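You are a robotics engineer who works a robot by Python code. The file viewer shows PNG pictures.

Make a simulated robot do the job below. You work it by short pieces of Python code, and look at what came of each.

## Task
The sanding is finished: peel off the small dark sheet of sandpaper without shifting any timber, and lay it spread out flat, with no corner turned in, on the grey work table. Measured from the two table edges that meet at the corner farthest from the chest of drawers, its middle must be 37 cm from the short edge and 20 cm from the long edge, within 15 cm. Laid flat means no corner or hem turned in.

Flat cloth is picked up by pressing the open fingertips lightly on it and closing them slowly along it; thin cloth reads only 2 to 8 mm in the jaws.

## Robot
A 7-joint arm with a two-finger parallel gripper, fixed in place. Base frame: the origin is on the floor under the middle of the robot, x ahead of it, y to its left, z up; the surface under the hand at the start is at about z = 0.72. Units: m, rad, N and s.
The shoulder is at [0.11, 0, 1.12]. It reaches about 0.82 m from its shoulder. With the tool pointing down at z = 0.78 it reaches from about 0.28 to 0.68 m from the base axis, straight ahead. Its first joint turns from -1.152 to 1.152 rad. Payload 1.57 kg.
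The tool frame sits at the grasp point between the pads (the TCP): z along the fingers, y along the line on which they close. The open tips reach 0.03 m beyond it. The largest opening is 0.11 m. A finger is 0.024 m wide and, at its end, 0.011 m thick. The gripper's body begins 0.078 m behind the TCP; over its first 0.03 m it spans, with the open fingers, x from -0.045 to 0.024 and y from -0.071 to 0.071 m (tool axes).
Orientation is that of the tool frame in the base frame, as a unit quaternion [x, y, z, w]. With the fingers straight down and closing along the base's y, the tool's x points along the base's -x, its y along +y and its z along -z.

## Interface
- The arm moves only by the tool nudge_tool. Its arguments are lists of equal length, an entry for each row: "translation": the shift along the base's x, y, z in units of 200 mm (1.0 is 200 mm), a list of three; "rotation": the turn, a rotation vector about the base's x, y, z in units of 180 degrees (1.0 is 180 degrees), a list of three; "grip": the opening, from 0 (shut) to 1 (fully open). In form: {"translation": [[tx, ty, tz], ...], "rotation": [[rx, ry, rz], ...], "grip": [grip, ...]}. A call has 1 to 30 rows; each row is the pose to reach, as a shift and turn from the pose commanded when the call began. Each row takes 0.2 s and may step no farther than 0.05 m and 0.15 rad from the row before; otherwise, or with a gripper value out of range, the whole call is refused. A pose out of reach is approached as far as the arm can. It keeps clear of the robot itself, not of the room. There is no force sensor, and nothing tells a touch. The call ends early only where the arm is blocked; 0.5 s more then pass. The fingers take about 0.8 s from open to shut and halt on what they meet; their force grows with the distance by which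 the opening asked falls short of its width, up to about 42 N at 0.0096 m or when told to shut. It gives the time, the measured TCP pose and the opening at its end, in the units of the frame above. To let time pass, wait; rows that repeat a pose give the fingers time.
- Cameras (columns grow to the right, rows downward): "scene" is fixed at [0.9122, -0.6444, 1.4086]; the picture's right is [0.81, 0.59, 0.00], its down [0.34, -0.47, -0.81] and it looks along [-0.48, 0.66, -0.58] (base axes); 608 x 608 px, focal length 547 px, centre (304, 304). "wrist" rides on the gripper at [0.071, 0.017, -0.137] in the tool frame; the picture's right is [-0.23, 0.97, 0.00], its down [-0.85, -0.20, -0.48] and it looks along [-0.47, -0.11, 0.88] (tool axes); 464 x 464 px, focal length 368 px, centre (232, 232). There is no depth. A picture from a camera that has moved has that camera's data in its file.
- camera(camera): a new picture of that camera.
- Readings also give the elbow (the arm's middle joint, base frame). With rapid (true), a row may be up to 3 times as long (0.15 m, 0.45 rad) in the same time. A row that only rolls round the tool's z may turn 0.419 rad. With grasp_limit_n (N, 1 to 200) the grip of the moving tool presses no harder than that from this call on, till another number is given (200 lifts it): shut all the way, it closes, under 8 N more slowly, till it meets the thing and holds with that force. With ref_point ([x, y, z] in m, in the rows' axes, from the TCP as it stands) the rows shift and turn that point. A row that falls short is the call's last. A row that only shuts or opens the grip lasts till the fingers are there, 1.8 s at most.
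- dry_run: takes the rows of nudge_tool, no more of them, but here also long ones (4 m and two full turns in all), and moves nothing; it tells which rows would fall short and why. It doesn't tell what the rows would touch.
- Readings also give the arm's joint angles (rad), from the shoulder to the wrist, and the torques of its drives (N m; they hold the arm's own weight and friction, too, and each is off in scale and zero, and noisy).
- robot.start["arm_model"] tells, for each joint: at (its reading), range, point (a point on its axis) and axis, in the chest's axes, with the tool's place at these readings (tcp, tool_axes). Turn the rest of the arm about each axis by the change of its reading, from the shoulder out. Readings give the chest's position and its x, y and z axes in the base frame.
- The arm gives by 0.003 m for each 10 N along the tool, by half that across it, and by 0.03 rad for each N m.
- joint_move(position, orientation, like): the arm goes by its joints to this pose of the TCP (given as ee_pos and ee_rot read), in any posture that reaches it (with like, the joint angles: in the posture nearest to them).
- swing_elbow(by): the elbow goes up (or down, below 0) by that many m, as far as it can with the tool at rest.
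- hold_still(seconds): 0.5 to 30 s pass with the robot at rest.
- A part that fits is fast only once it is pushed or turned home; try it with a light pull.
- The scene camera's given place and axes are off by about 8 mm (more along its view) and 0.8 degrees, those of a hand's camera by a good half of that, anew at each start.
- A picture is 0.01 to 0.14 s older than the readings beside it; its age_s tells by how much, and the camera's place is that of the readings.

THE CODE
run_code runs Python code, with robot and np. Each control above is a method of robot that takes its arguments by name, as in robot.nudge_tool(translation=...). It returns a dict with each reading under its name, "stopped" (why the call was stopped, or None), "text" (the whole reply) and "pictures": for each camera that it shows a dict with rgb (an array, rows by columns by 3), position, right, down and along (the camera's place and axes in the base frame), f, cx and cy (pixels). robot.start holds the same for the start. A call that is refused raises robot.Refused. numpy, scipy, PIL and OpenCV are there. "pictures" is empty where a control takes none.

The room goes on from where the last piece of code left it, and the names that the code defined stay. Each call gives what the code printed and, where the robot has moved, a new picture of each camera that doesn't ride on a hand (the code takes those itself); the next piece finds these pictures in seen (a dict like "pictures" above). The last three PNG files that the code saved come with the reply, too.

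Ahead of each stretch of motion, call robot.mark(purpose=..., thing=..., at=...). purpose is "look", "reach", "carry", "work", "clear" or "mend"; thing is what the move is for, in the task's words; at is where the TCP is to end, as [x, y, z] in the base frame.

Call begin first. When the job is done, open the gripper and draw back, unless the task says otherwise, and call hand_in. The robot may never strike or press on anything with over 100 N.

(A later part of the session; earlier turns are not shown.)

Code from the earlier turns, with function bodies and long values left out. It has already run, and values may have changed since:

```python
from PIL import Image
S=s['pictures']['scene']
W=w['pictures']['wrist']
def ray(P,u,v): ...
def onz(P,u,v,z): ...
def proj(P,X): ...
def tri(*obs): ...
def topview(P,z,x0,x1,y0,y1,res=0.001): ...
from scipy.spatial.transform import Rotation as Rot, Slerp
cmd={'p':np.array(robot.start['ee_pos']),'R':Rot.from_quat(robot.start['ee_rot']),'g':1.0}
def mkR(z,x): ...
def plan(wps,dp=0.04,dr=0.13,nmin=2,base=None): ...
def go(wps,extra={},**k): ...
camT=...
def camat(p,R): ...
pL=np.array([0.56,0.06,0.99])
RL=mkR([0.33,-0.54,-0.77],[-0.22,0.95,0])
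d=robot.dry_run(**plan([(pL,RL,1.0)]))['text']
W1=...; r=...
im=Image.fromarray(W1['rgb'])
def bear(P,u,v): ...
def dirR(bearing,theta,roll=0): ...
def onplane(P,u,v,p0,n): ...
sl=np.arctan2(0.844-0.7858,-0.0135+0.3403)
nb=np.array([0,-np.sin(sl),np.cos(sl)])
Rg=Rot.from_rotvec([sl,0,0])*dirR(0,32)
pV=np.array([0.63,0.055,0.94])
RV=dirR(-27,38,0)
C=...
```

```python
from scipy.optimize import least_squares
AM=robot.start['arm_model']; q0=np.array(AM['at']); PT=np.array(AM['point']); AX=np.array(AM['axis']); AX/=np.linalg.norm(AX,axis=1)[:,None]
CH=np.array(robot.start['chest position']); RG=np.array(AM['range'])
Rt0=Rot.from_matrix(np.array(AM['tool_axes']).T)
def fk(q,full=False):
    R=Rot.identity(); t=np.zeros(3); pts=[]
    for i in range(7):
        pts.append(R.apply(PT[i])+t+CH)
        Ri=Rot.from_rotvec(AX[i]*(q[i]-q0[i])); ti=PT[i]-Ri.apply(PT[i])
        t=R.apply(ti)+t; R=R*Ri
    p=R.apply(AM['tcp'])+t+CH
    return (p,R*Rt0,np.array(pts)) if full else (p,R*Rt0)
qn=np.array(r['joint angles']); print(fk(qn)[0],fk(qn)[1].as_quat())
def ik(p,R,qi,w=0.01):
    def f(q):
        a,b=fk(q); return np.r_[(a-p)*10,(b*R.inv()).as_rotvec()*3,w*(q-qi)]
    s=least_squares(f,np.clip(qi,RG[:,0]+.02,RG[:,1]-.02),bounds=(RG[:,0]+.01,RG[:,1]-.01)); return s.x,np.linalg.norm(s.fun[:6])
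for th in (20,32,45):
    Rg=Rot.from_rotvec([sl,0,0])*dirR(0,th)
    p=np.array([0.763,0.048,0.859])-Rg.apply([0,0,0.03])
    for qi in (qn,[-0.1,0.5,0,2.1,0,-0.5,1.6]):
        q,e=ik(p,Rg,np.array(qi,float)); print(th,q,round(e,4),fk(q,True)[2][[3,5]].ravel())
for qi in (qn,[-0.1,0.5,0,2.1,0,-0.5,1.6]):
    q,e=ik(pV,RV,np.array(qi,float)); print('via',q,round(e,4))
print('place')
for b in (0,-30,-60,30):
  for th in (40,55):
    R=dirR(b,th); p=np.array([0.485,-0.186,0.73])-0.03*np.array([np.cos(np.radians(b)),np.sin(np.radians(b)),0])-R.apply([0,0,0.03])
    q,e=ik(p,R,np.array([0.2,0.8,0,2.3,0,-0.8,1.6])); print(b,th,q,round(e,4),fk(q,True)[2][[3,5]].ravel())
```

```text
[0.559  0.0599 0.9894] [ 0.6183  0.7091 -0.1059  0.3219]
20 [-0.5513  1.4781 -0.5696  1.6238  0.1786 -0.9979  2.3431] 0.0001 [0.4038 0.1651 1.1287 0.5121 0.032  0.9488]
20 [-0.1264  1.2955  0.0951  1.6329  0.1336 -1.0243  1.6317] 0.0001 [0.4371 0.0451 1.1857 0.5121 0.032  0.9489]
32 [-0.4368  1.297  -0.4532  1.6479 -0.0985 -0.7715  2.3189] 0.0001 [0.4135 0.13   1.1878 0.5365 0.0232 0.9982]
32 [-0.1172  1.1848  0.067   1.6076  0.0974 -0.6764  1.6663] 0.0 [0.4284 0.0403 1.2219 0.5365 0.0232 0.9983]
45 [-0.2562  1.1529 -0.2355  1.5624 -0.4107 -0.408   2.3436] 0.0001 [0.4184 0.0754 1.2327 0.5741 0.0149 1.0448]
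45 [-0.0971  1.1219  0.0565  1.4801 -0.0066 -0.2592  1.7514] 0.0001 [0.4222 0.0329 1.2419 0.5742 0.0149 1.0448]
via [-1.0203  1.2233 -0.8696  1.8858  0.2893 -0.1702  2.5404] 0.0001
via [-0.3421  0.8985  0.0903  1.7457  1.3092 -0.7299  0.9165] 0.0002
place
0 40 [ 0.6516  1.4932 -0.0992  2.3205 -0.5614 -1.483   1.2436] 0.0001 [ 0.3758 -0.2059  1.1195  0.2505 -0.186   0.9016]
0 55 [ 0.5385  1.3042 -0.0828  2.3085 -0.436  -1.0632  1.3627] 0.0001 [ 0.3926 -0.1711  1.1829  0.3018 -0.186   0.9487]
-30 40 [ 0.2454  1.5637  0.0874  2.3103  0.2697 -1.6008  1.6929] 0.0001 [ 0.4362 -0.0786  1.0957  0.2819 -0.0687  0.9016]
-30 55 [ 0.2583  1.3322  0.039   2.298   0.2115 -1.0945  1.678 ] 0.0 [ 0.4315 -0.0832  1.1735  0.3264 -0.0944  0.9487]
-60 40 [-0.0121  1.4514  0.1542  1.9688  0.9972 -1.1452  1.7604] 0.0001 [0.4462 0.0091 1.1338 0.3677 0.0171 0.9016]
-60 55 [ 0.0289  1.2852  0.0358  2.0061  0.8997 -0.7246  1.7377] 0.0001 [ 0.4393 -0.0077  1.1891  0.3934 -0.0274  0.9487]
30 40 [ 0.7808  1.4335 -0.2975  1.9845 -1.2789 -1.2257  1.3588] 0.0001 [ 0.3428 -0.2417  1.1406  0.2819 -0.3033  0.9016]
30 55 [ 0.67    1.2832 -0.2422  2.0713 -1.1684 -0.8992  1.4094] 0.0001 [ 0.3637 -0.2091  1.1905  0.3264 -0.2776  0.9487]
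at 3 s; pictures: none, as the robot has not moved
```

```python
bdir=np.array([0,np.cos(sl),np.sin(sl)])
TH=20
Rg=Rot.from_rotvec([sl,0,0])*dirR(1.0,TH)
edge=np.array([0.7595,0.047,0.859])
tip_pre=edge-0.04*Rg.apply([0,0,1])
p_pre=tip_pre-Rg.apply([0,0,0.03])
qp,e=ik(p_pre,Rg,np.array([-0.4,1.3,-0.4,1.7,0.1,-1.0,2.2])); print(p_pre,qp,e)
wps=[]
for s_ in np.linspace(0,1,7)[1:]:
    p,R=fk(qn+(qp-qn)*s_); wps.append((p,R,1-0.72*min(1,s_*1.3)))
    print(p,'lower tip',p+R.apply([0,-0.011-0.055*wps[-1][2],0.03]),'body',p+R.apply([0,-0.071,-0.078]))
wps[-1]=(p_pre,Rg,0.28)
rows=plan(wps); print(len(rows['grip'])); print(robot.dry_run(**rows)['text'])
```

```text
[0.6937 0.0417 0.8824] [-0.4677  1.3431 -0.3862  1.8494  0.1443 -1.18    2.1585] 1.66641937186179e-05
[0.5934 0.0737 0.9418] lower tip [0.5544 0.0495 0.8961] body [0.4959 0.0883 0.9793]
[0.6243 0.0839 0.906 ] lower tip [0.5991 0.0678 0.8571] body [0.5227 0.0886 0.9339]
[0.6515 0.0874 0.8829] lower tip [0.64   0.0798 0.8346] body [0.547  0.0863 0.8971]
[0.6736 0.0821 0.8722] lower tip [0.6755 0.0813 0.8286] body [0.5682 0.0794 0.8698]
[0.6886 0.0667 0.8727] lower tip [0.7007 0.0704 0.8348] body [0.5852 0.0665 0.8518]
[0.6937 0.0417 0.8824] lower tip [0.7129 0.0482 0.8479] body [0.5962 0.047  0.8427]
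11
every row is in reach
at 3 s; pictures: scene
```

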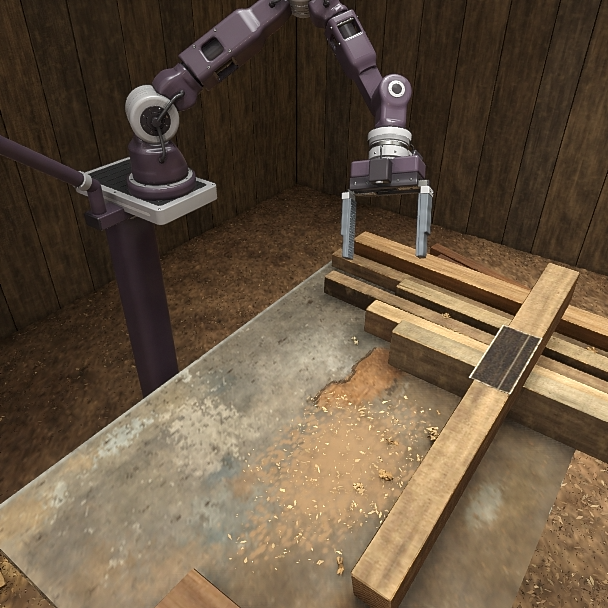

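```python
dz=[0.012,0.022,0.026,0.024,0.014,0]; dy=[-0.006,-0.014,-0.02,-0.02,-0.014,0]
wps2=[(np.array(w[0])+[0,b,a],w[1],w[2]) for w,a,b in zip(wps,dz,dy)]
d=robot.dry_run(**plan(wps2))['text']; print(d)
if 'every row' in d:
    robot.mark(purpose='reach',thing='sheet of sandpaper',at=p_pre.tolist())
    r=go(wps2)
    W2=robot.camera(camera='wrist')['pictures']['wrist']
    S2=robot.camera(camera='scene')['pictures']['scene']
    Image.fromarray((255*(W2['rgb']/255.)**0.75).astype(np.uint8)).resize((1160,1160),Image.LANCZOS).save('w.png')
    Image.fromarray(S2['rgb']).crop((420,290,560,410)).resize((1120,960),Image.LANCZOS).save('sc.png')
```

```text
every row is in reach
11 rows; stopped: None
t: 6.0
ee_pos: [0.6933, 0.0424, 0.8819]
ee_rot: [0.608, 0.546, 0.458, 0.35]
finger_gap: 0.0308
joint angles: [-0.503, 1.361, -0.426, 1.85, 0.154, -1.175, 2.206]
joint torques: [0.09, -10.63, -2.49, -1.32, 0.45, -0.91, -0.02]
elbow: [0.4057, 0.1527, 1.1667]
joints allow a turn about the tool's z of: [3.142, -6.283]
chest position: [0.1091, 0.0009, 1.1201]
chest axes: [[1.0, 0.0, 0.0], [0.0, 1.0, 0.0], [0.0, 0.0, 1.0]]
pos err [-0.0004  0.0007 -0.0005] rot err [-0.0006  0.0017 -0.0015]
at 6 s; pictures: scene, w.png, sc.png
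```

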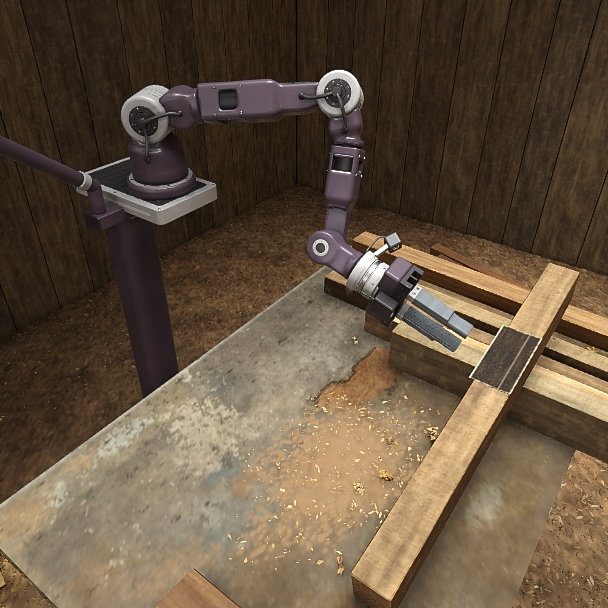

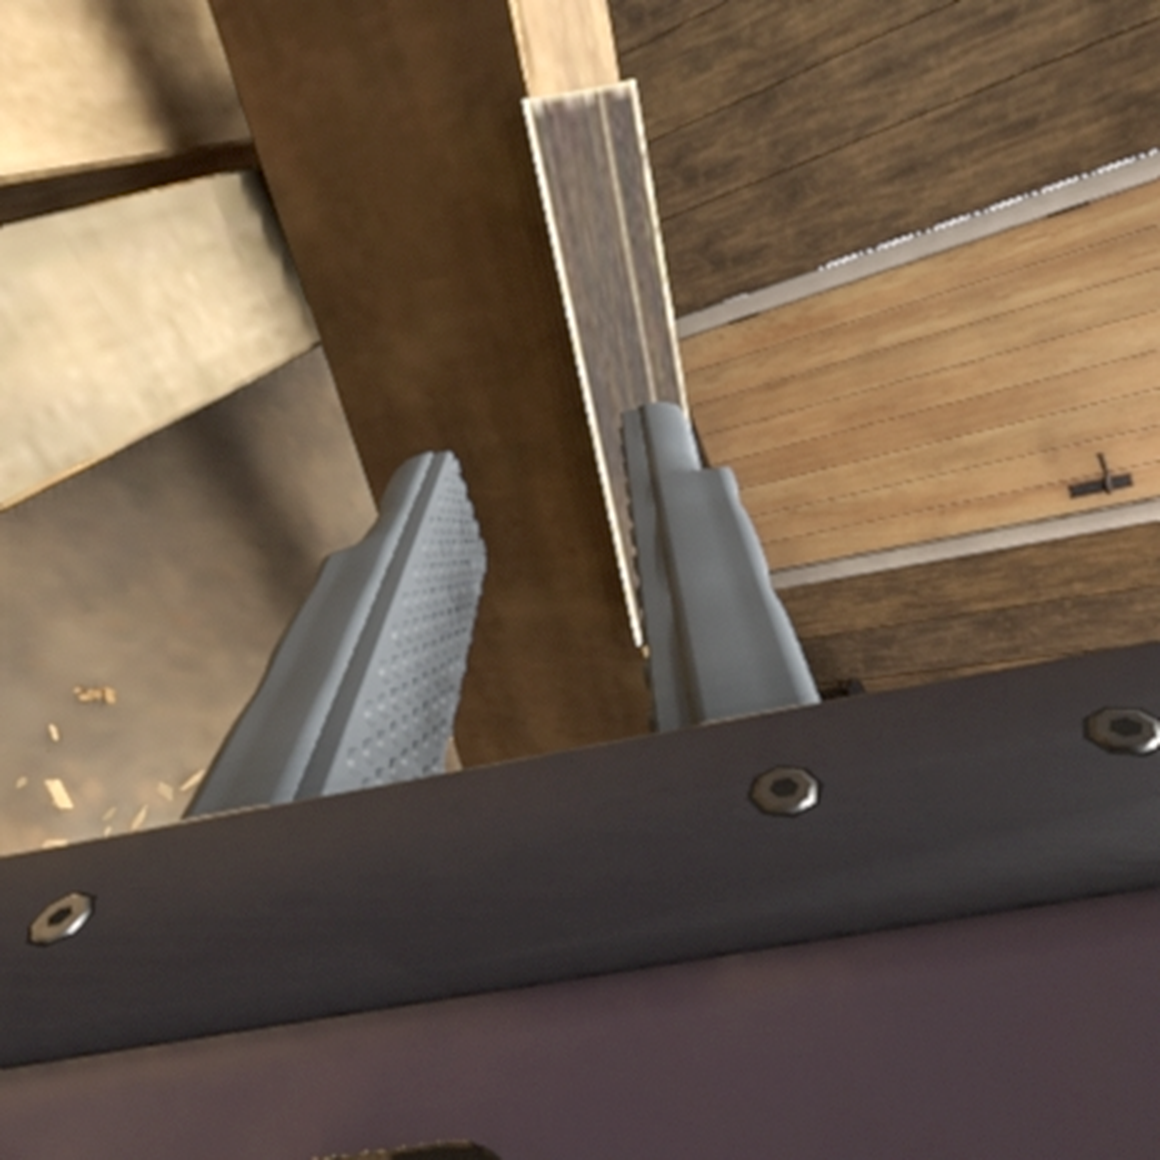

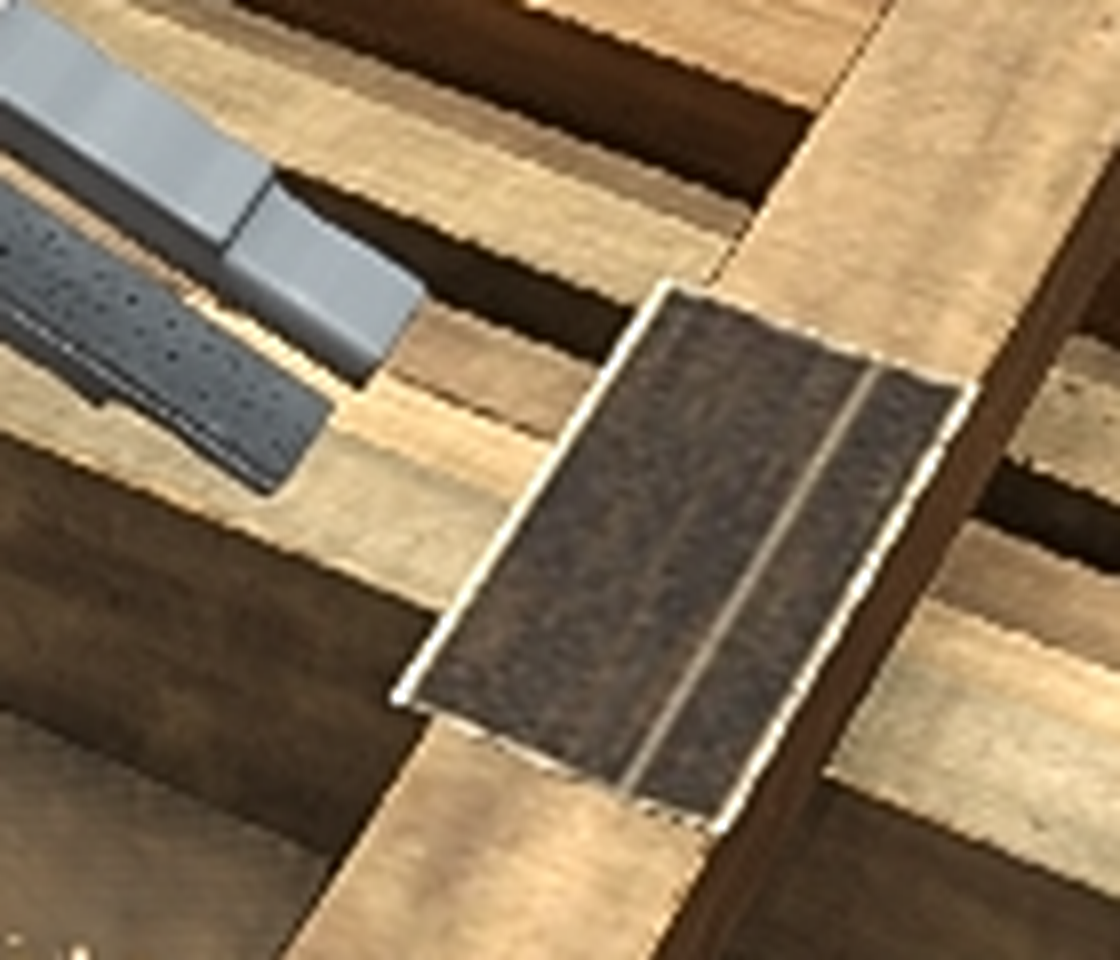

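```python
r2=r
from PIL import ImageDraw
def zoom(P,box,k,name,pts=[],gamma=1.0):
    a=(255*(P['rgb']/255.)**gamma).astype(np.uint8)
    im=Image.fromarray(a).crop(box).resize(((box[2]-box[0])*k,(box[3]-box[1])*k),Image.BICUBIC)
    D=ImageDraw.Draw(im)
    for X in pts:
        u,v=(proj(P,X)-box[:2])*k; D.ellipse((u-3,v-3,u+3,v+3),outline=(255,0,0))
    if name: im.save(name)
    return im
def tips(rr,zt=0.03):
    R=Rot.from_quat(rr['ee_rot']);g=rr['finger_gap']/2
    return [np.array(rr['ee_pos'])+R.apply([a,b*g,zt]) for a in(.012,-.012) for b in (-1,1)]
zoom(W2,(150,140,360,300),6,'a.png',tips(r2),0.75)
zoom(W2,(190,10,270,70),14,'b.png',[],0.9)
zoom(S2,(435,305,495,365),16,'c.png',tips(r2))
print(bear(W2,335,275), bear(W2,345,272))
```

```text
[-35. -14.] [-35. -13.]
at 6 s; pictures: a.png, b.png, c.png
```

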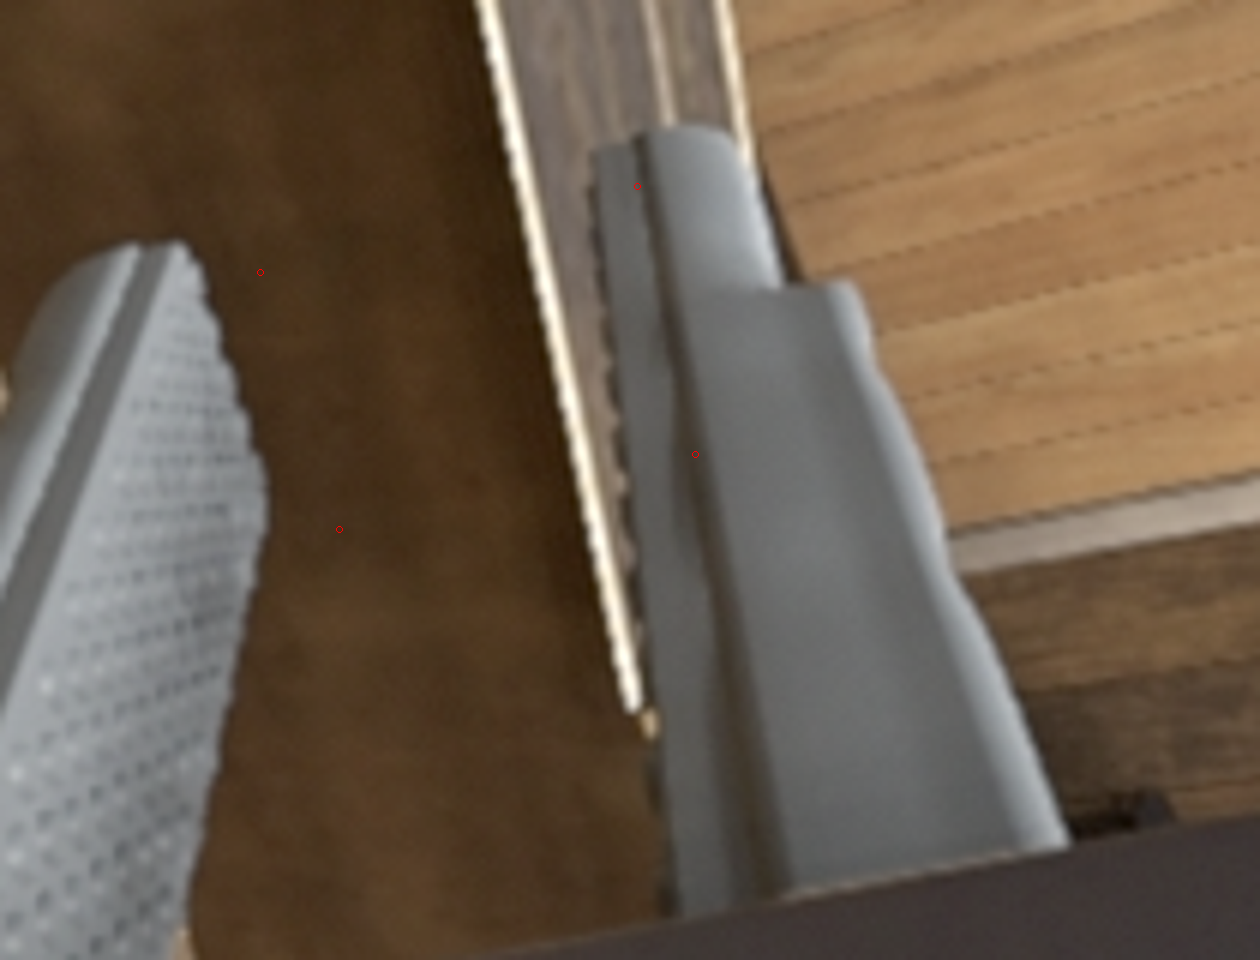

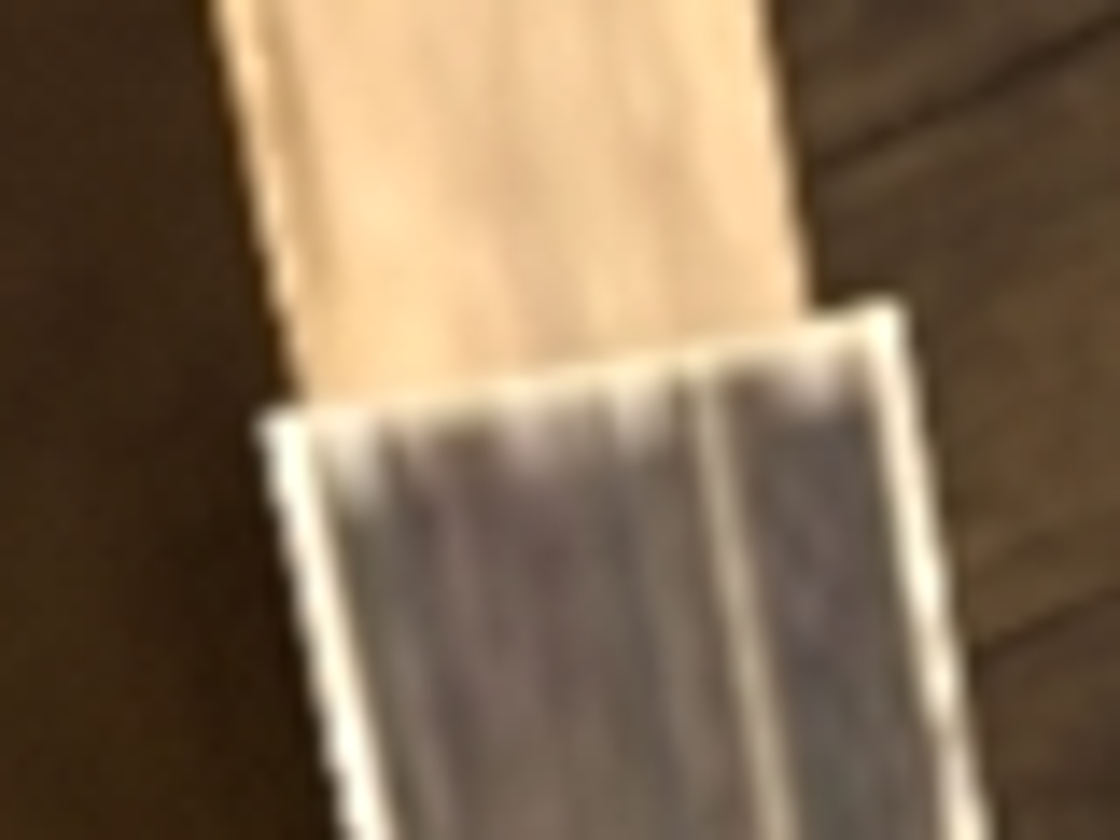

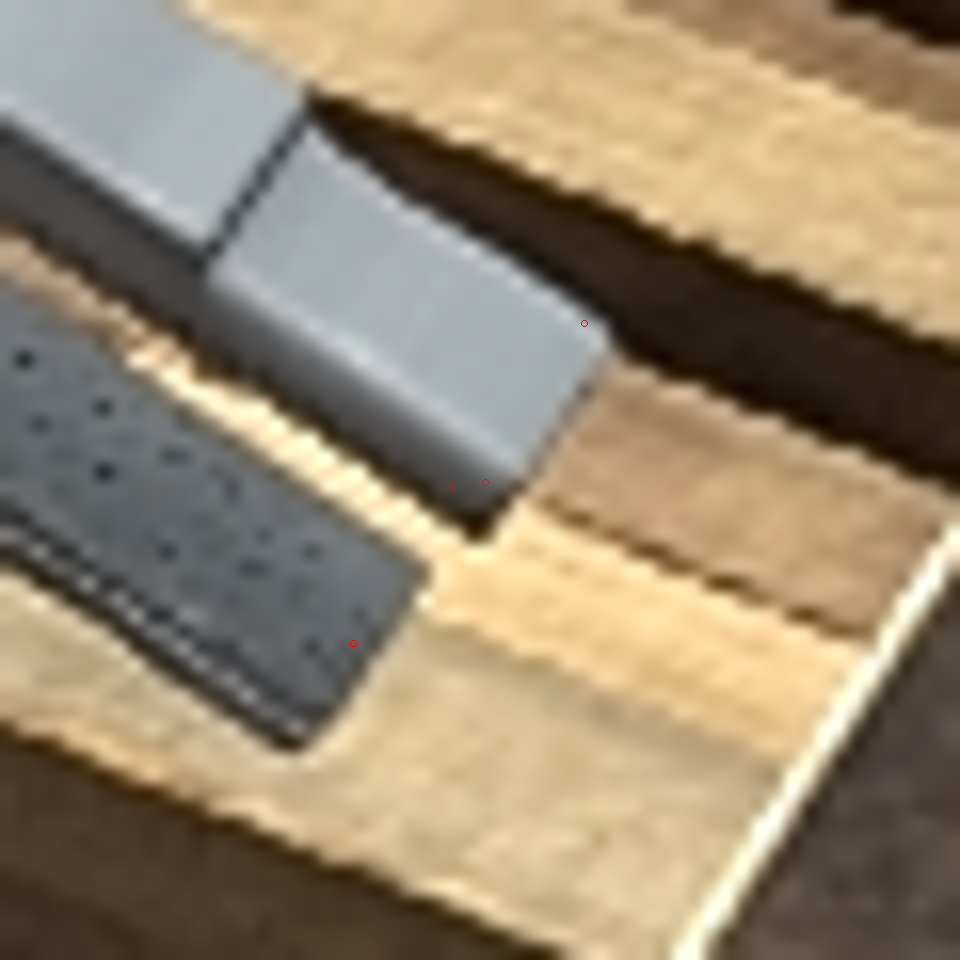

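```python
def sheetof(items,name,k=10,h=20,cols=4):
    n=len(items);rows_=(n+cols-1)//cols
    out=Image.new('RGB',(cols*2*h*k,rows_*2*h*k))
    for i,(P,u,v,lab) in enumerate(items):
        box=(int(u)-h,int(v)-h,int(u)+h,int(v)+h)
        im=zoom(P,box,k,None,gamma=0.75); D=ImageDraw.Draw(im)
        x,y=(u-box[0])*k,(v-box[1])*k
        for a,b in((1,0),(-1,0),(0,1),(0,-1)): D.line((x+a*5,y+b*5,x+a*14,y+b*14),fill=(255,0,0))
        D.text((4,4),f'{lab} {u:.1f},{v:.1f}',fill=(0,255,255))
        out.paste(im,((i%cols)*2*h*k,(i//cols)*2*h*k))
    out.save(name)
sheetof([(W,100.5,200,'W L+'),(W,118.5,239,'W L-'),(W,336,146,'W R+'),(W1,100.5,200,'W1 L+'),
 (W2,180.5,180.3,'W2 L+'),(W2,194.5,220,'W2 L-'),(W2,248.7,165,'W2 R+'),(W2,255.5,258.7,'A'),
 (W2,208.5,40,'D'),(W2,254.5,31.5,'C'),(W1,381.3,63.3,'A'),(W1,443,50.3,'B'),
 (S,468.9,377.8,'A'),(S,510.4,394.3,'B'),(S,542.6,338.3,'C'),(S,502.8,324.8,'D')],'a.png',k=10,h=15)
sheetof([(S,341,196,'S L'),(S,376,175,'S R'),(S2,462,341,'S2 L+'),(S2,454.5,351.3,'S2 L-'),
 (S,391.5,331,'t1'),(W,173,260.5,'t1'),(S,366,310,'t2'),(W,204,171.5,'t2'),
 (S,325,276.5,'t3'),(W,233,7,'t3'),(S,396.5,286.5,'t4'),(W,299,160.5,'t4'),
 (S,351.5,573,'be'),(W1,289,207.5,'be'),(S,194,568.5,'blk'),(W1,193.5,247,'blk')],'b.png',k=10,h=15)
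```

```text
at 6 s; pictures: a.png, b.png
```

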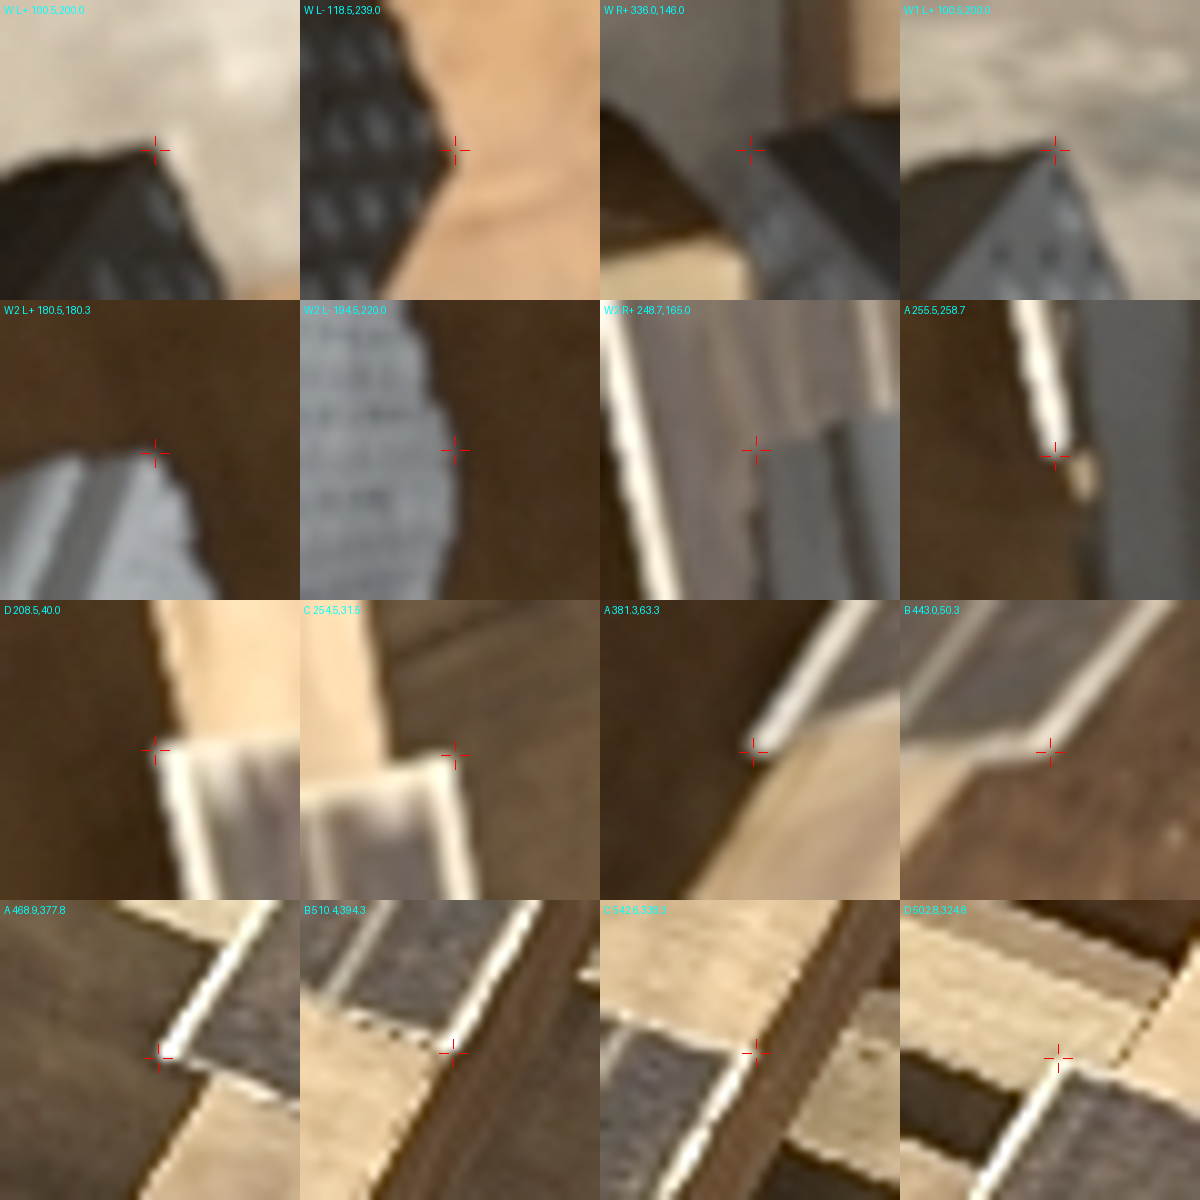

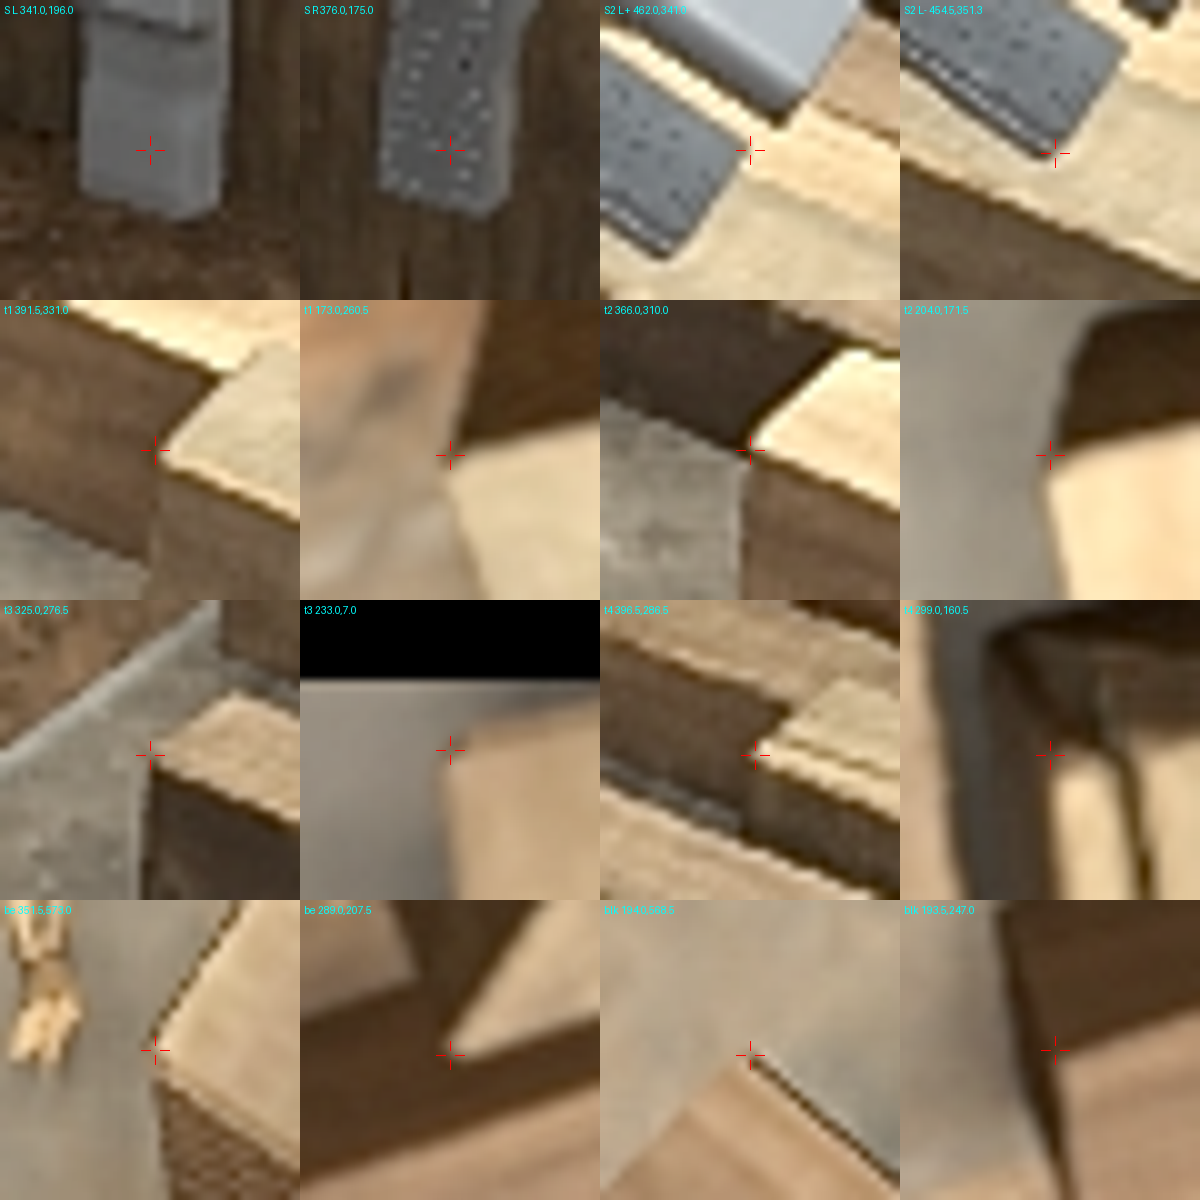

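```python
rA=robot.start
rB={'ee_pos':[0.559,0.0609,0.9885],'ee_rot':[0.62,0.708,-0.105,0.321],'finger_gap':0.1101}
def toolpose(Wp):  # tool pose from the (finely given) camera pose
    Rc=np.stack([Wp['right'],Wp['down'],Wp['along']],1); Rct=np.stack([camT['right'],camT['down'],camT['along']],1)
    R=Rot.from_matrix(Rc@np.linalg.inv(Rct)); return np.array(Wp['position'])-R.apply(camT['position']),R
for Wp in (W,W1,W2): print(toolpose(Wp)[0],toolpose(Wp)[1].as_quat())
def corS(x):
    R=Rot.from_rotvec(x[3:6]); return dict(S,position=S['position']+x[:3],**{k:R.apply(S[k]) for k in('right','down','along')})
def corW(Wp,x):
    p,Rt=toolpose(Wp); R=Rot.from_rotvec(Rt.apply(x[9:12]))
    return dict(Wp,position=Wp['position']+Rt.apply(x[6:9]),**{k:R.apply(Wp[k]) for k in('right','down','along')})
views={'W':(W,0.1101),'W1':(W1,0.1101),'W2':(W2,0.0308)}
fobs=[('W','W',1,-1,100.6,200),('W','W',-1,-1,118.8,239.8),('W','W',1,1,336.2,145.6),('W2','W2',1,-1,180.7,180.2),('W2','W2',-1,-1,195.2,221.5),('W2','W2',1,1,248.7,165),
 ('S','W2',1,-1,462,340.6),('S','W2',-1,-1,454.7,350.8),('S','W2',-1,1,464.9,338.9),('S','W',1,1,369,179),('S','W',-1,1,379.7,181.8),('S','W',-1,-1,348,200.7)]
pobs={'A':[('S',469.1,377.7),('W1',381.4,63.4),('W2',254.6,258.8)],'B':[('S',510.3,394.1),('W1',442.8,50.3)],'C':[('S',542.3,338.3),('W2',254.2,31.4)],'D':[('S',503,325),('W2',208.6,39.7)],
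't1':[('S',391.8,331.6),('W',172.6,261.4)],'t2':[('S',365.8,310),('W',203.6,172.3)],'t3':[('S',324.8,276.5),('W',232.3,7.2)],'t4':[('S',396.2,286.7),('W',299,161)],'be':[('S',351.5,573),('W1',288.6,207.8)],'blk':[('S',193.8,568.5),('W1',193.8,248)],
's1':[('S',355.5,340.5),('W',175.5,168.5)],'s2':[('S',446,315.5),('W',297,255.5)],'s3':[('S',385,475),('W1',250.5,99)],'s4':[('S',358,487),('W1',234,126.5)],'s5':[('S',340.5,565),('W1',256.5,170.5)]}
def fit():
    names=list(pobs); cams0={'S':S,**{k:v[0] for k,v in views.items()}}
    X0=np.array([tri(*[(cams0[c],u,v) for c,u,v in pobs[n]])[0] for n in names])
    def cams(x): return {'S':corS(x),**{k:corW(v[0],x) for k,v in views.items()}}
    def res(x):
        C=cams(x); o=[x[:3]/0.006,x[3:6]/0.01,x[6:9]/0.003,x[9:12]/0.007,x[12:15]/np.array([0.0007,0.001,0.001])]
        for c,vw,a,b,u,v in fobs:
            p,R=toolpose(views[vw][0]); X=p+R.apply([a*(0.012+x[12]),b*(views[vw][1]/2+x[13]),0.03+x[14]])
            o.append((proj(C[c],X)-[u,v])/0.7)
        for i,n in enumerate(names):
            for c,u,v in pobs[n]: o.append((proj(C[c],x[15+3*i:18+3*i])-[u,v])/(1.2 if n[0]=='s' else 0.5))
        return np.concatenate(o)
    s=least_squares(res,np.r_[np.zeros(15),X0.ravel()],x_scale=0.001,loss='soft_l1')
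    cov=np.linalg.inv(s.jac.T@s.jac)
    print('par',s.x[:15]); print('res',np.round(s.fun[15:],1))
    return s.x,cams(s.x),{n:s.x[15+3*i:18+3*i] for i,n in enumerate(names)},{n:np.sqrt(np.diag(cov))[15+3*i:18+3*i] for i,n in enumerate(names)}
xb,CC,PP,SD=fit()
for n in PP: print(n,PP[n],SD[n])
```

```text
[0.4351 0.1846 1.0285] [-0.001  1.     0.001 -0.001]
[0.5599 0.0591 0.9907] [ 0.6187  0.7095 -0.1032  0.321 ]
[0.6939 0.0406 0.881 ] [0.6081 0.5448 0.46   0.3491]
par [ 0.0003 -0.0015 -0.0004  0.0088 -0.0043  0.0036 -0.0087  0.0031  0.0061
 -0.0002  0.0066 -0.     -0.0005  0.0006  0.0008]
res [ 0.4 -2.1  0.  -0.2  0.3 -0.   0.2  0.5 -0.9  3.2 -0.2  0.4  0.  -0.3
  1.9 -1.5 -0.4  0.7 -0.1 -0.5 -0.5 -0.4  0.2  0.8 -0.3  0.4 -0.5 -0.1
  0.4 -0.4  0.3 -0.1 -0.2  0.   0.  -0.1 -0.   0.  -0.2  0.2  0.  -0.1
  0.7 -0.1 -0.3 -0.3  0.4 -0.  -0.2 -0.2 -0.1 -0.   0.   0.  -1.2  0.2
  0.3  0.3 -0.6 -0.1  0.9 -0.4  0.2  0.1 -0.2  0.2 -0.2  0.   0.1  0.1
 -0.1  0.1  0.1  0.1  0.1  0.  -0.1  0.1  0.4  0.1 -0.3  0.2  0.1  0.
 -0.1  0. ]
A [ 0.7592 -0.015   0.8537] [0.0013 0.0007 0.0006]
B [ 0.8209 -0.0156  0.8573] [0.0014 0.0009 0.0008]
C [0.823  0.1062 0.8816] [0.0014 0.0004 0.0005]
D [0.7613 0.1079 0.8778] [0.0013 0.0004 0.0005]
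t1 [0.5828 0.0842 0.7958] [0.0012 0.0011 0.0018]
t2 [0.4939 0.1442 0.7709] [0.001  0.0011 0.0021]
t3 [0.3492 0.2103 0.7613] [0.0008 0.0011 0.0028]
t4 [0.5037 0.2481 0.7754] [0.0011 0.0012 0.0022]
be [ 0.7609 -0.3373  0.7889] [0.002  0.0019 0.0017]
blk [ 0.5949 -0.431   0.7562] [0.0024 0.0021 0.002 ]
s1 [0.4975 0.1039 0.7206] [0.0017 0.0018 0.0033]
s2 [0.6274 0.2292 0.766 ] [0.002  0.0019 0.0028]
s3 [ 0.7049 -0.1449  0.7218] [0.0021 0.0019 0.002 ]
s4 [ 0.6833 -0.1867  0.7207] [0.0022 0.002  0.0021]
s5 [ 0.7275 -0.3027  0.7209] [0.0024 0.0022 0.0024]
at 6 s; pictures: none, as the robot has not moved
```

```python
from scipy.ndimage import map_coordinates, gaussian_filter1d
def edgepts(P,p0,p1,n=10,w=4,sign=None):
    g=(P['rgb'].astype(float)).mean(2); p0=np.array(p0,float);p1=np.array(p1,float)
    d=(p1-p0)/np.linalg.norm(p1-p0); nn=np.array([-d[1],d[0]]); out=[]
    for t in np.linspace(0,1,n):
        c=p0+(p1-p0)*t; s_=np.arange(-w,w+.01,0.1)
        pr=np.mean([map_coordinates(g,[(c[1]+k*d[1]+s_*nn[1])-.5,(c[0]+k*d[0]+s_*nn[0])-.5],order=3) for k in(-2,-1,0,1,2)],0)
        gr=np.gradient(gaussian_filter1d(pr,4)); i=np.argmax(np.abs(gr) if sign is None else sign*gr)
        out.append(c+s_[i]*nn)
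    return np.array(out)
E={'S':np.vstack([edgepts(S,(463,395),(471.5,383),4,3),edgepts(S,(511,320),(521,305),4,3),edgepts(S,(356,567),(380,530),4,3)]),
   'W1':edgepts(W1,(379,70),(342,131),8,4),'W2':edgepts(W2,(205.2,7),(210.5,34),6,4)}
Es={'S':edgepts(S,(471.5,373),(500,329.5),8,1.5),'W1':edgepts(W1,(385,57),(417,7),8,2),'W2':edgepts(W2,(210.5,48),(252.5,250),12,2)}
print(E,Es)
def fitline(E,y0=0.047):
    def res(x):
        p=np.array([x[0],y0,x[1]]);d=np.array([x[2],1,x[3]]);o=[]
        for c,pts in E.items():
            a,b=proj(CC[c],p-0.05*d),proj(CC[c],p+0.05*d);t=(b-a)/np.linalg.norm(b-a)
            o+=list((pts-a)@np.array([-t[1],t[0]]))
        return np.array(o)
    s=least_squares(res,[0.76,0.86,0,0.19],x_scale=0.001,loss='soft_l1',f_scale=0.5); print(s.x,np.round(s.fun,1)); return s.x
LB=fitline(E); LS=fitline(Es)
pT,RT=toolpose(W2); print('tip centre now',pT+RT.apply([0,0,0.03+xb[14]]),RT.as_matrix())
print('camT',camT, 'fk',fk(np.array(r2['joint angles']))[0])
```

```text
{'S': array([[464.3056, 395.9248],
       [466.8942, 391.7514],
       [469.4827, 387.578 ],
       [472.1528, 383.4624],
       [512.3313, 320.8875],
       [515.415 , 315.7211],
       [518.5819, 310.6102],
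       [521.8321, 305.5547],
       [355.2449, 566.5102],
       [363.2449, 554.1769],
       [371.2449, 541.8436],
       [379.161 , 529.4558]]), 'W1': array([[379.7695,  70.4668],
       [374.2273,  79.0255],
       [368.5996,  87.5323],
       [362.6299,  95.8317],
       [356.9166, 104.2867],
       [351.2889, 112.7935],
       [345.6612, 121.3004],
       [339.948 , 129.7553]]), 'W2': array([[204.9056,   7.0578],
       [205.9656,  12.4578],
       [207.1237,  17.8385],
       [208.0856,  23.2578],
       [209.1456,  28.6578],
       [210.4019,  34.0193]])} {'S': array([[471.5   , 373.    ],
       [475.5714, 366.7857],
       [479.6429, 360.5714],
       [483.6306, 354.3023],
       [488.7058, 348.7457],
       [491.6899, 341.819 ],
       [495.6776, 335.5499],
       [499.6654, 329.2808]]), 'W1': array([[384.6631,  56.7844],
       [389.2345,  49.6415],
       [393.8059,  42.4987],
       [398.5458,  35.4636],
       [403.2015,  28.3747],
       [407.7729,  21.2318],
       [412.4286,  14.1429],
       [417.0842,   7.0539]]), 'W2': array([[210.5   ,  48.    ],
       [214.2203,  66.384 ],
       [218.0385,  84.7476],
       [221.9545, 103.0909],
       [225.7727, 121.4545],
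       [229.6888, 139.7978],
       [233.507 , 158.1615],
       [237.4231, 176.5047],
       [241.2413, 194.8684],
       [245.1574, 213.2117],
       [248.8776, 231.5957],
       [252.6958, 249.9593]])}
[0.7682 0.8636 0.02   0.1998] [ 0.1 -0.  -0.1 -0.   0.2 -0.  -0.1 -0.1 -0.1 -0.   0.1  0.1 -0.   0.2
  0.2 -0.1 -0.1 -0.1  0.  -0.   0.  -0.   0.1 -0.1 -0.1  0.1]
[0.7596 0.866  0.0202 0.1974] [ 0.1  0.1  0.1  0.1  1.3  0.  -0.1 -0.1 -0.1 -0.2 -0.3 -0.2 -0.2 -0.3
 -0.2 -0.2  0.  -0.1 -0.1  0.   0.   0.1  0.1  0.2  0.2  0.3  0.2  0.2]
tip centre now [0.7228 0.043  0.8708] [[-0.0168  0.3413  0.9398]
 [ 0.9837 -0.1627  0.0766]
 [ 0.179   0.9258 -0.3331]]
camT {'position': array([ 0.0731,  0.0179, -0.1366]), 'right': array([-0.2282,  0.9735,  0.0009]), 'down': array([-0.8539, -0.1998, -0.4805]), 'along': array([-0.4676, -0.1104,  0.877 ])} fk [0.6927 0.0444 0.8816]
at 6 s; pictures: none, as the robot has not moved
```

```python
bdir=np.array([0.02,1,0.1985]); bdir/=np.linalg.norm(bdir)
ex=np.array([1,-0.02,0]); ex-=bdir*(ex@bdir); ex/=np.linalg.norm(ex); nb=np.cross(ex,bdir)
O=np.array([LB[0],0.047,LB[1]]); mid=(PP['A']+PP['D'])/2; O=O+bdir*((mid-O)@bdir)
th=np.radians(20); Rdes=mkR(ex*np.cos(th)-nb*np.sin(th),bdir)
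tip_des=O+ex*0.0002+nb*0.0055
tip_now=pT+RT.apply([0,0,0.03+xb[14]])
Rgr=Rdes*RT.inv()*cmd['R']
tipc=cmd['p']+cmd['R'].apply([0,0,0.0308])+(tip_des-tip_now)
p_gr=tipc-Rgr.apply([0,0,0.0308]); print(p_gr,tip_des)
robot.mark(purpose='reach',thing='sheet of sandpaper',at=p_gr.tolist())
r3=go([(p_gr,Rgr,0.24)],dp=0.012,dr=0.03)
W3=robot.camera(camera='wrist')['pictures']['wrist']; S3=robot.camera(camera='scene')['pictures']['scene']
C3=corW(W3,xb); p3,R3=toolpose(W3)
tp=p3+R3.apply([0,0,0.0308]); print('tip rel. beam corner (x,along,n) mm',1000*np.array([(tp-O)@ex,(tp-O)@bdir,(tp-O)@nb]))
zoom(C3,(100,0,360,300),4,'a.png',[PP[k] for k in 'ABCD'],0.75)
zoom(corS(xb)|{'rgb':S3['rgb']},(455,310,545,400),12,'c.png',[p3+R3.apply([a,b*(r3['finger_gap']/2+.0006),.0308]) for a in(.0115,-.0115) for b in(-1,1)])
```

```text
[0.7392 0.0452 0.8806] [0.7683 0.0457 0.869 ]
5 rows; stopped: None
t: 7.4
ee_pos: [0.7394, 0.0464, 0.8805]
ee_rot: [0.621, 0.532, 0.455, 0.353]
finger_gap: 0.027
joint angles: [-0.483, 1.389, -0.443, 1.625, 0.185, -0.97, 2.199]
joint torques: [0.47, -10.98, -2.55, -1.96, 0.24, -1.04, 0.01]
elbow: [0.4117, 0.1481, 1.16]
joints allow a turn about the tool's z of: [3.142, -6.283]
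chest position: [0.1091, 0.0009, 1.1201]
chest axes: [[1.0, 0.0, 0.0], [0.0, 1.0, 0.0], [0.0, 0.0, 1.0]]
pos err [ 0.0002  0.0012 -0.0001] rot err [-0.0015  0.0006 -0.0011]
tip rel. beam corner (x,along,n) mm [ 0.0078 -0.0858  4.9996]
at 7 s; pictures: scene, a.png, c.png
```

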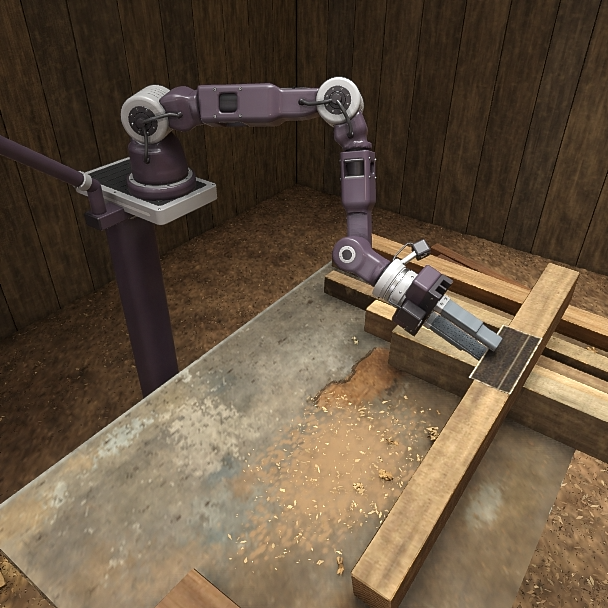

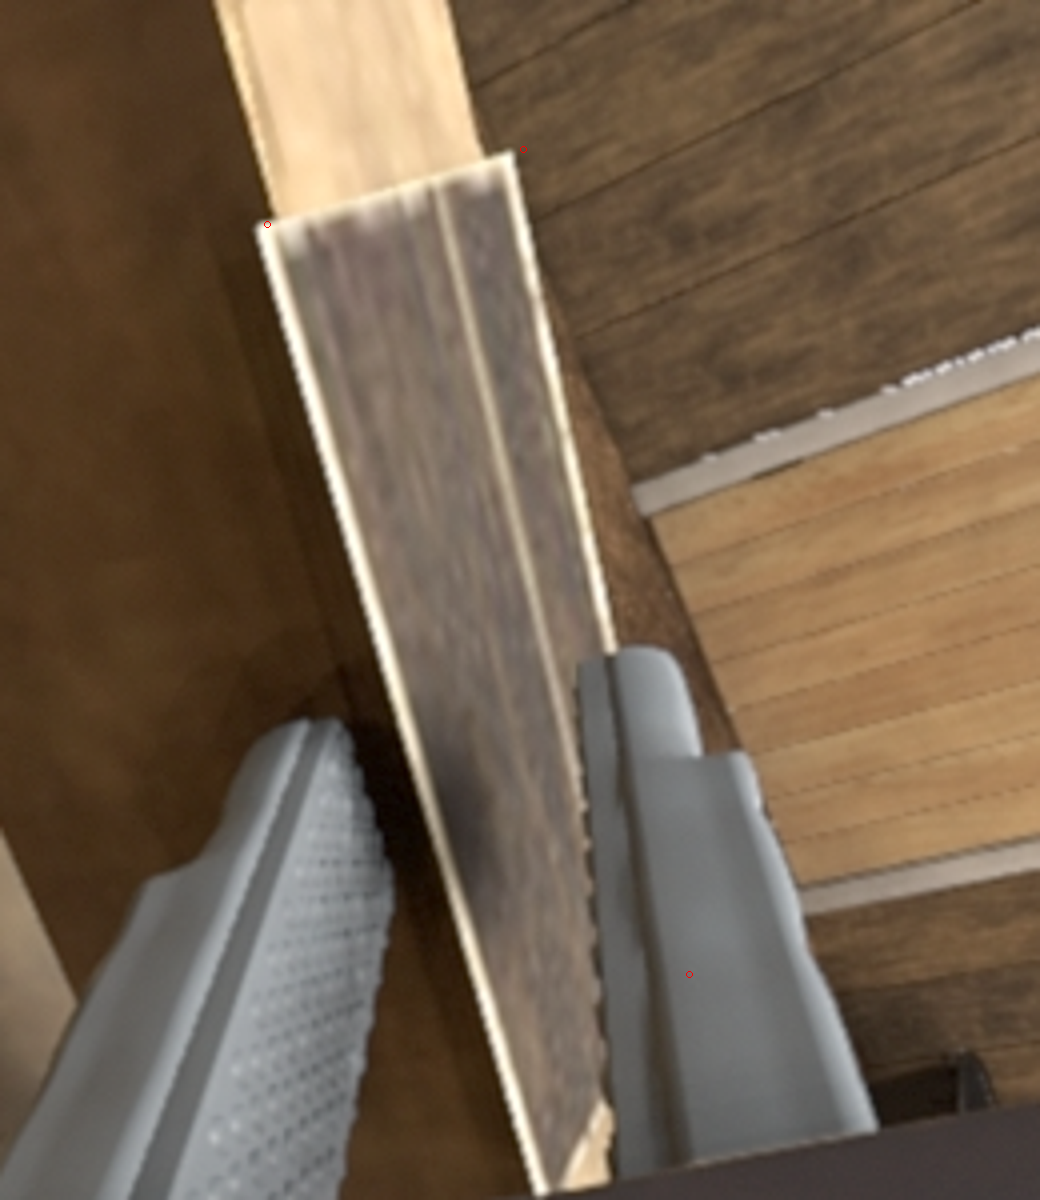

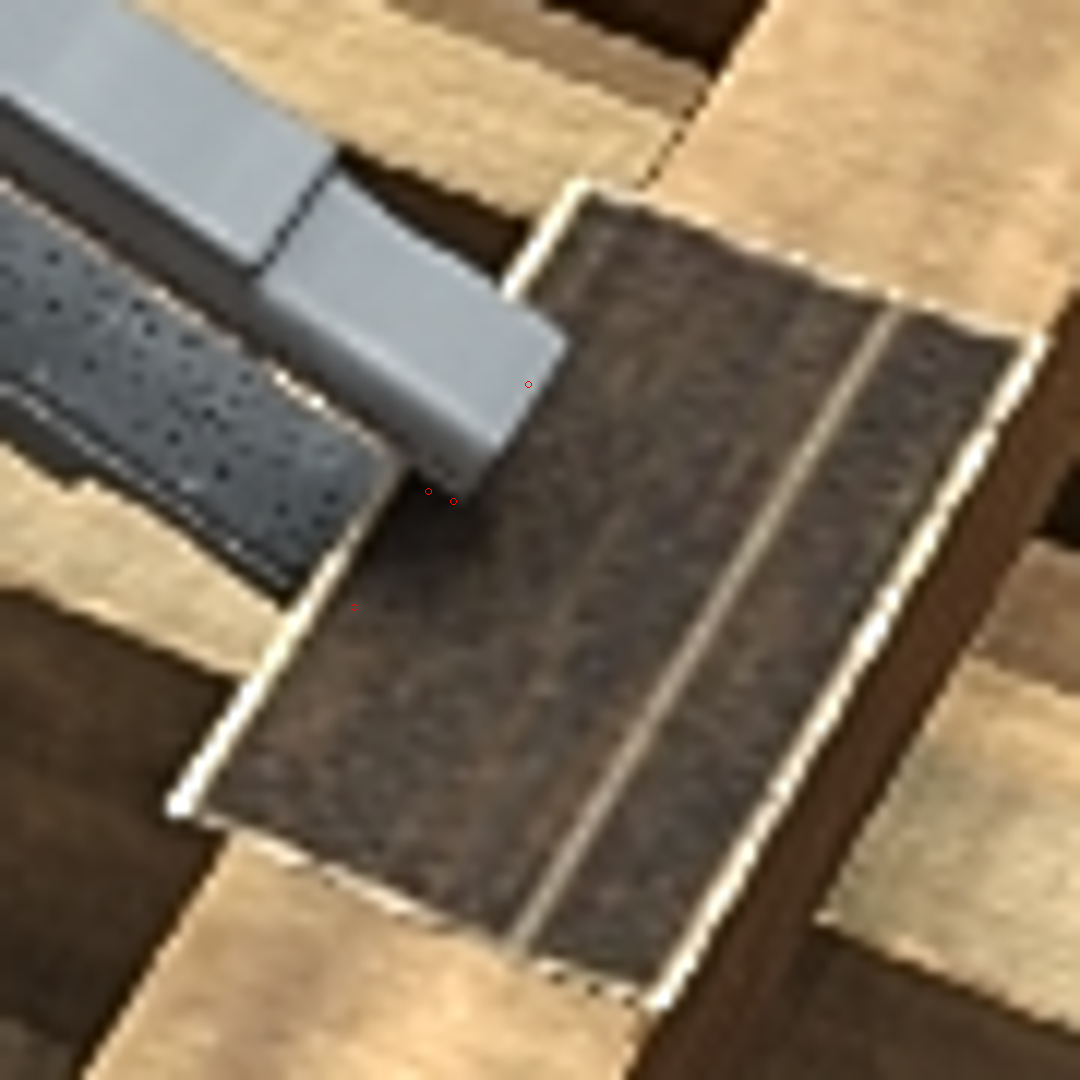

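```python
robot.mark(purpose='reach',thing='sheet of sandpaper',at=p_gr.tolist())
gs=[0.17,0.10,0.05,0.0]
r4=robot.nudge_tool(translation=[[0,0,0]]*len(gs),rotation=[[0,0,0]]*len(gs),grip=gs,grasp_limit_n=18); cmd['g']=0.0
print(r4['text'])
def snap(sbox=None,k=10,wbox=(0,0,464,330),wk=3):
    Wp=robot.camera(camera='wrist')['pictures']['wrist']; Sp=robot.camera(camera='scene')['pictures']['scene']
    zoom(Wp,wbox,wk,'a.png',[],0.75)
    if sbox: zoom(Sp,sbox,k,'c.png')
    return corW(Wp,xb),corS(xb)|{'rgb':Sp['rgb']}
W4,S4=snap((455,310,555,405))
```

```text
t: 9.7
ee_pos: [0.739, 0.0463, 0.8805]
ee_rot: [0.621, 0.532, 0.455, 0.353]
finger_gap: 0.0016
joint angles: [-0.483, 1.391, -0.443, 1.627, 0.185, -0.974, 2.199]
joint torques: [0.16, -10.83, -2.49, -2.06, 0.27, -0.96, 0.0]
elbow: [0.4095, 0.1437, 1.159]
joints allow a turn about the tool's z of: [3.142, -6.283]
chest position: [0.1091, 0.0009, 1.1201]
chest axes: [[1.0, 0.0, 0.0], [0.0, 1.0, 0.0], [0.0, 0.0, 1.0]]
at 10 s; pictures: scene, a.png, c.png
```

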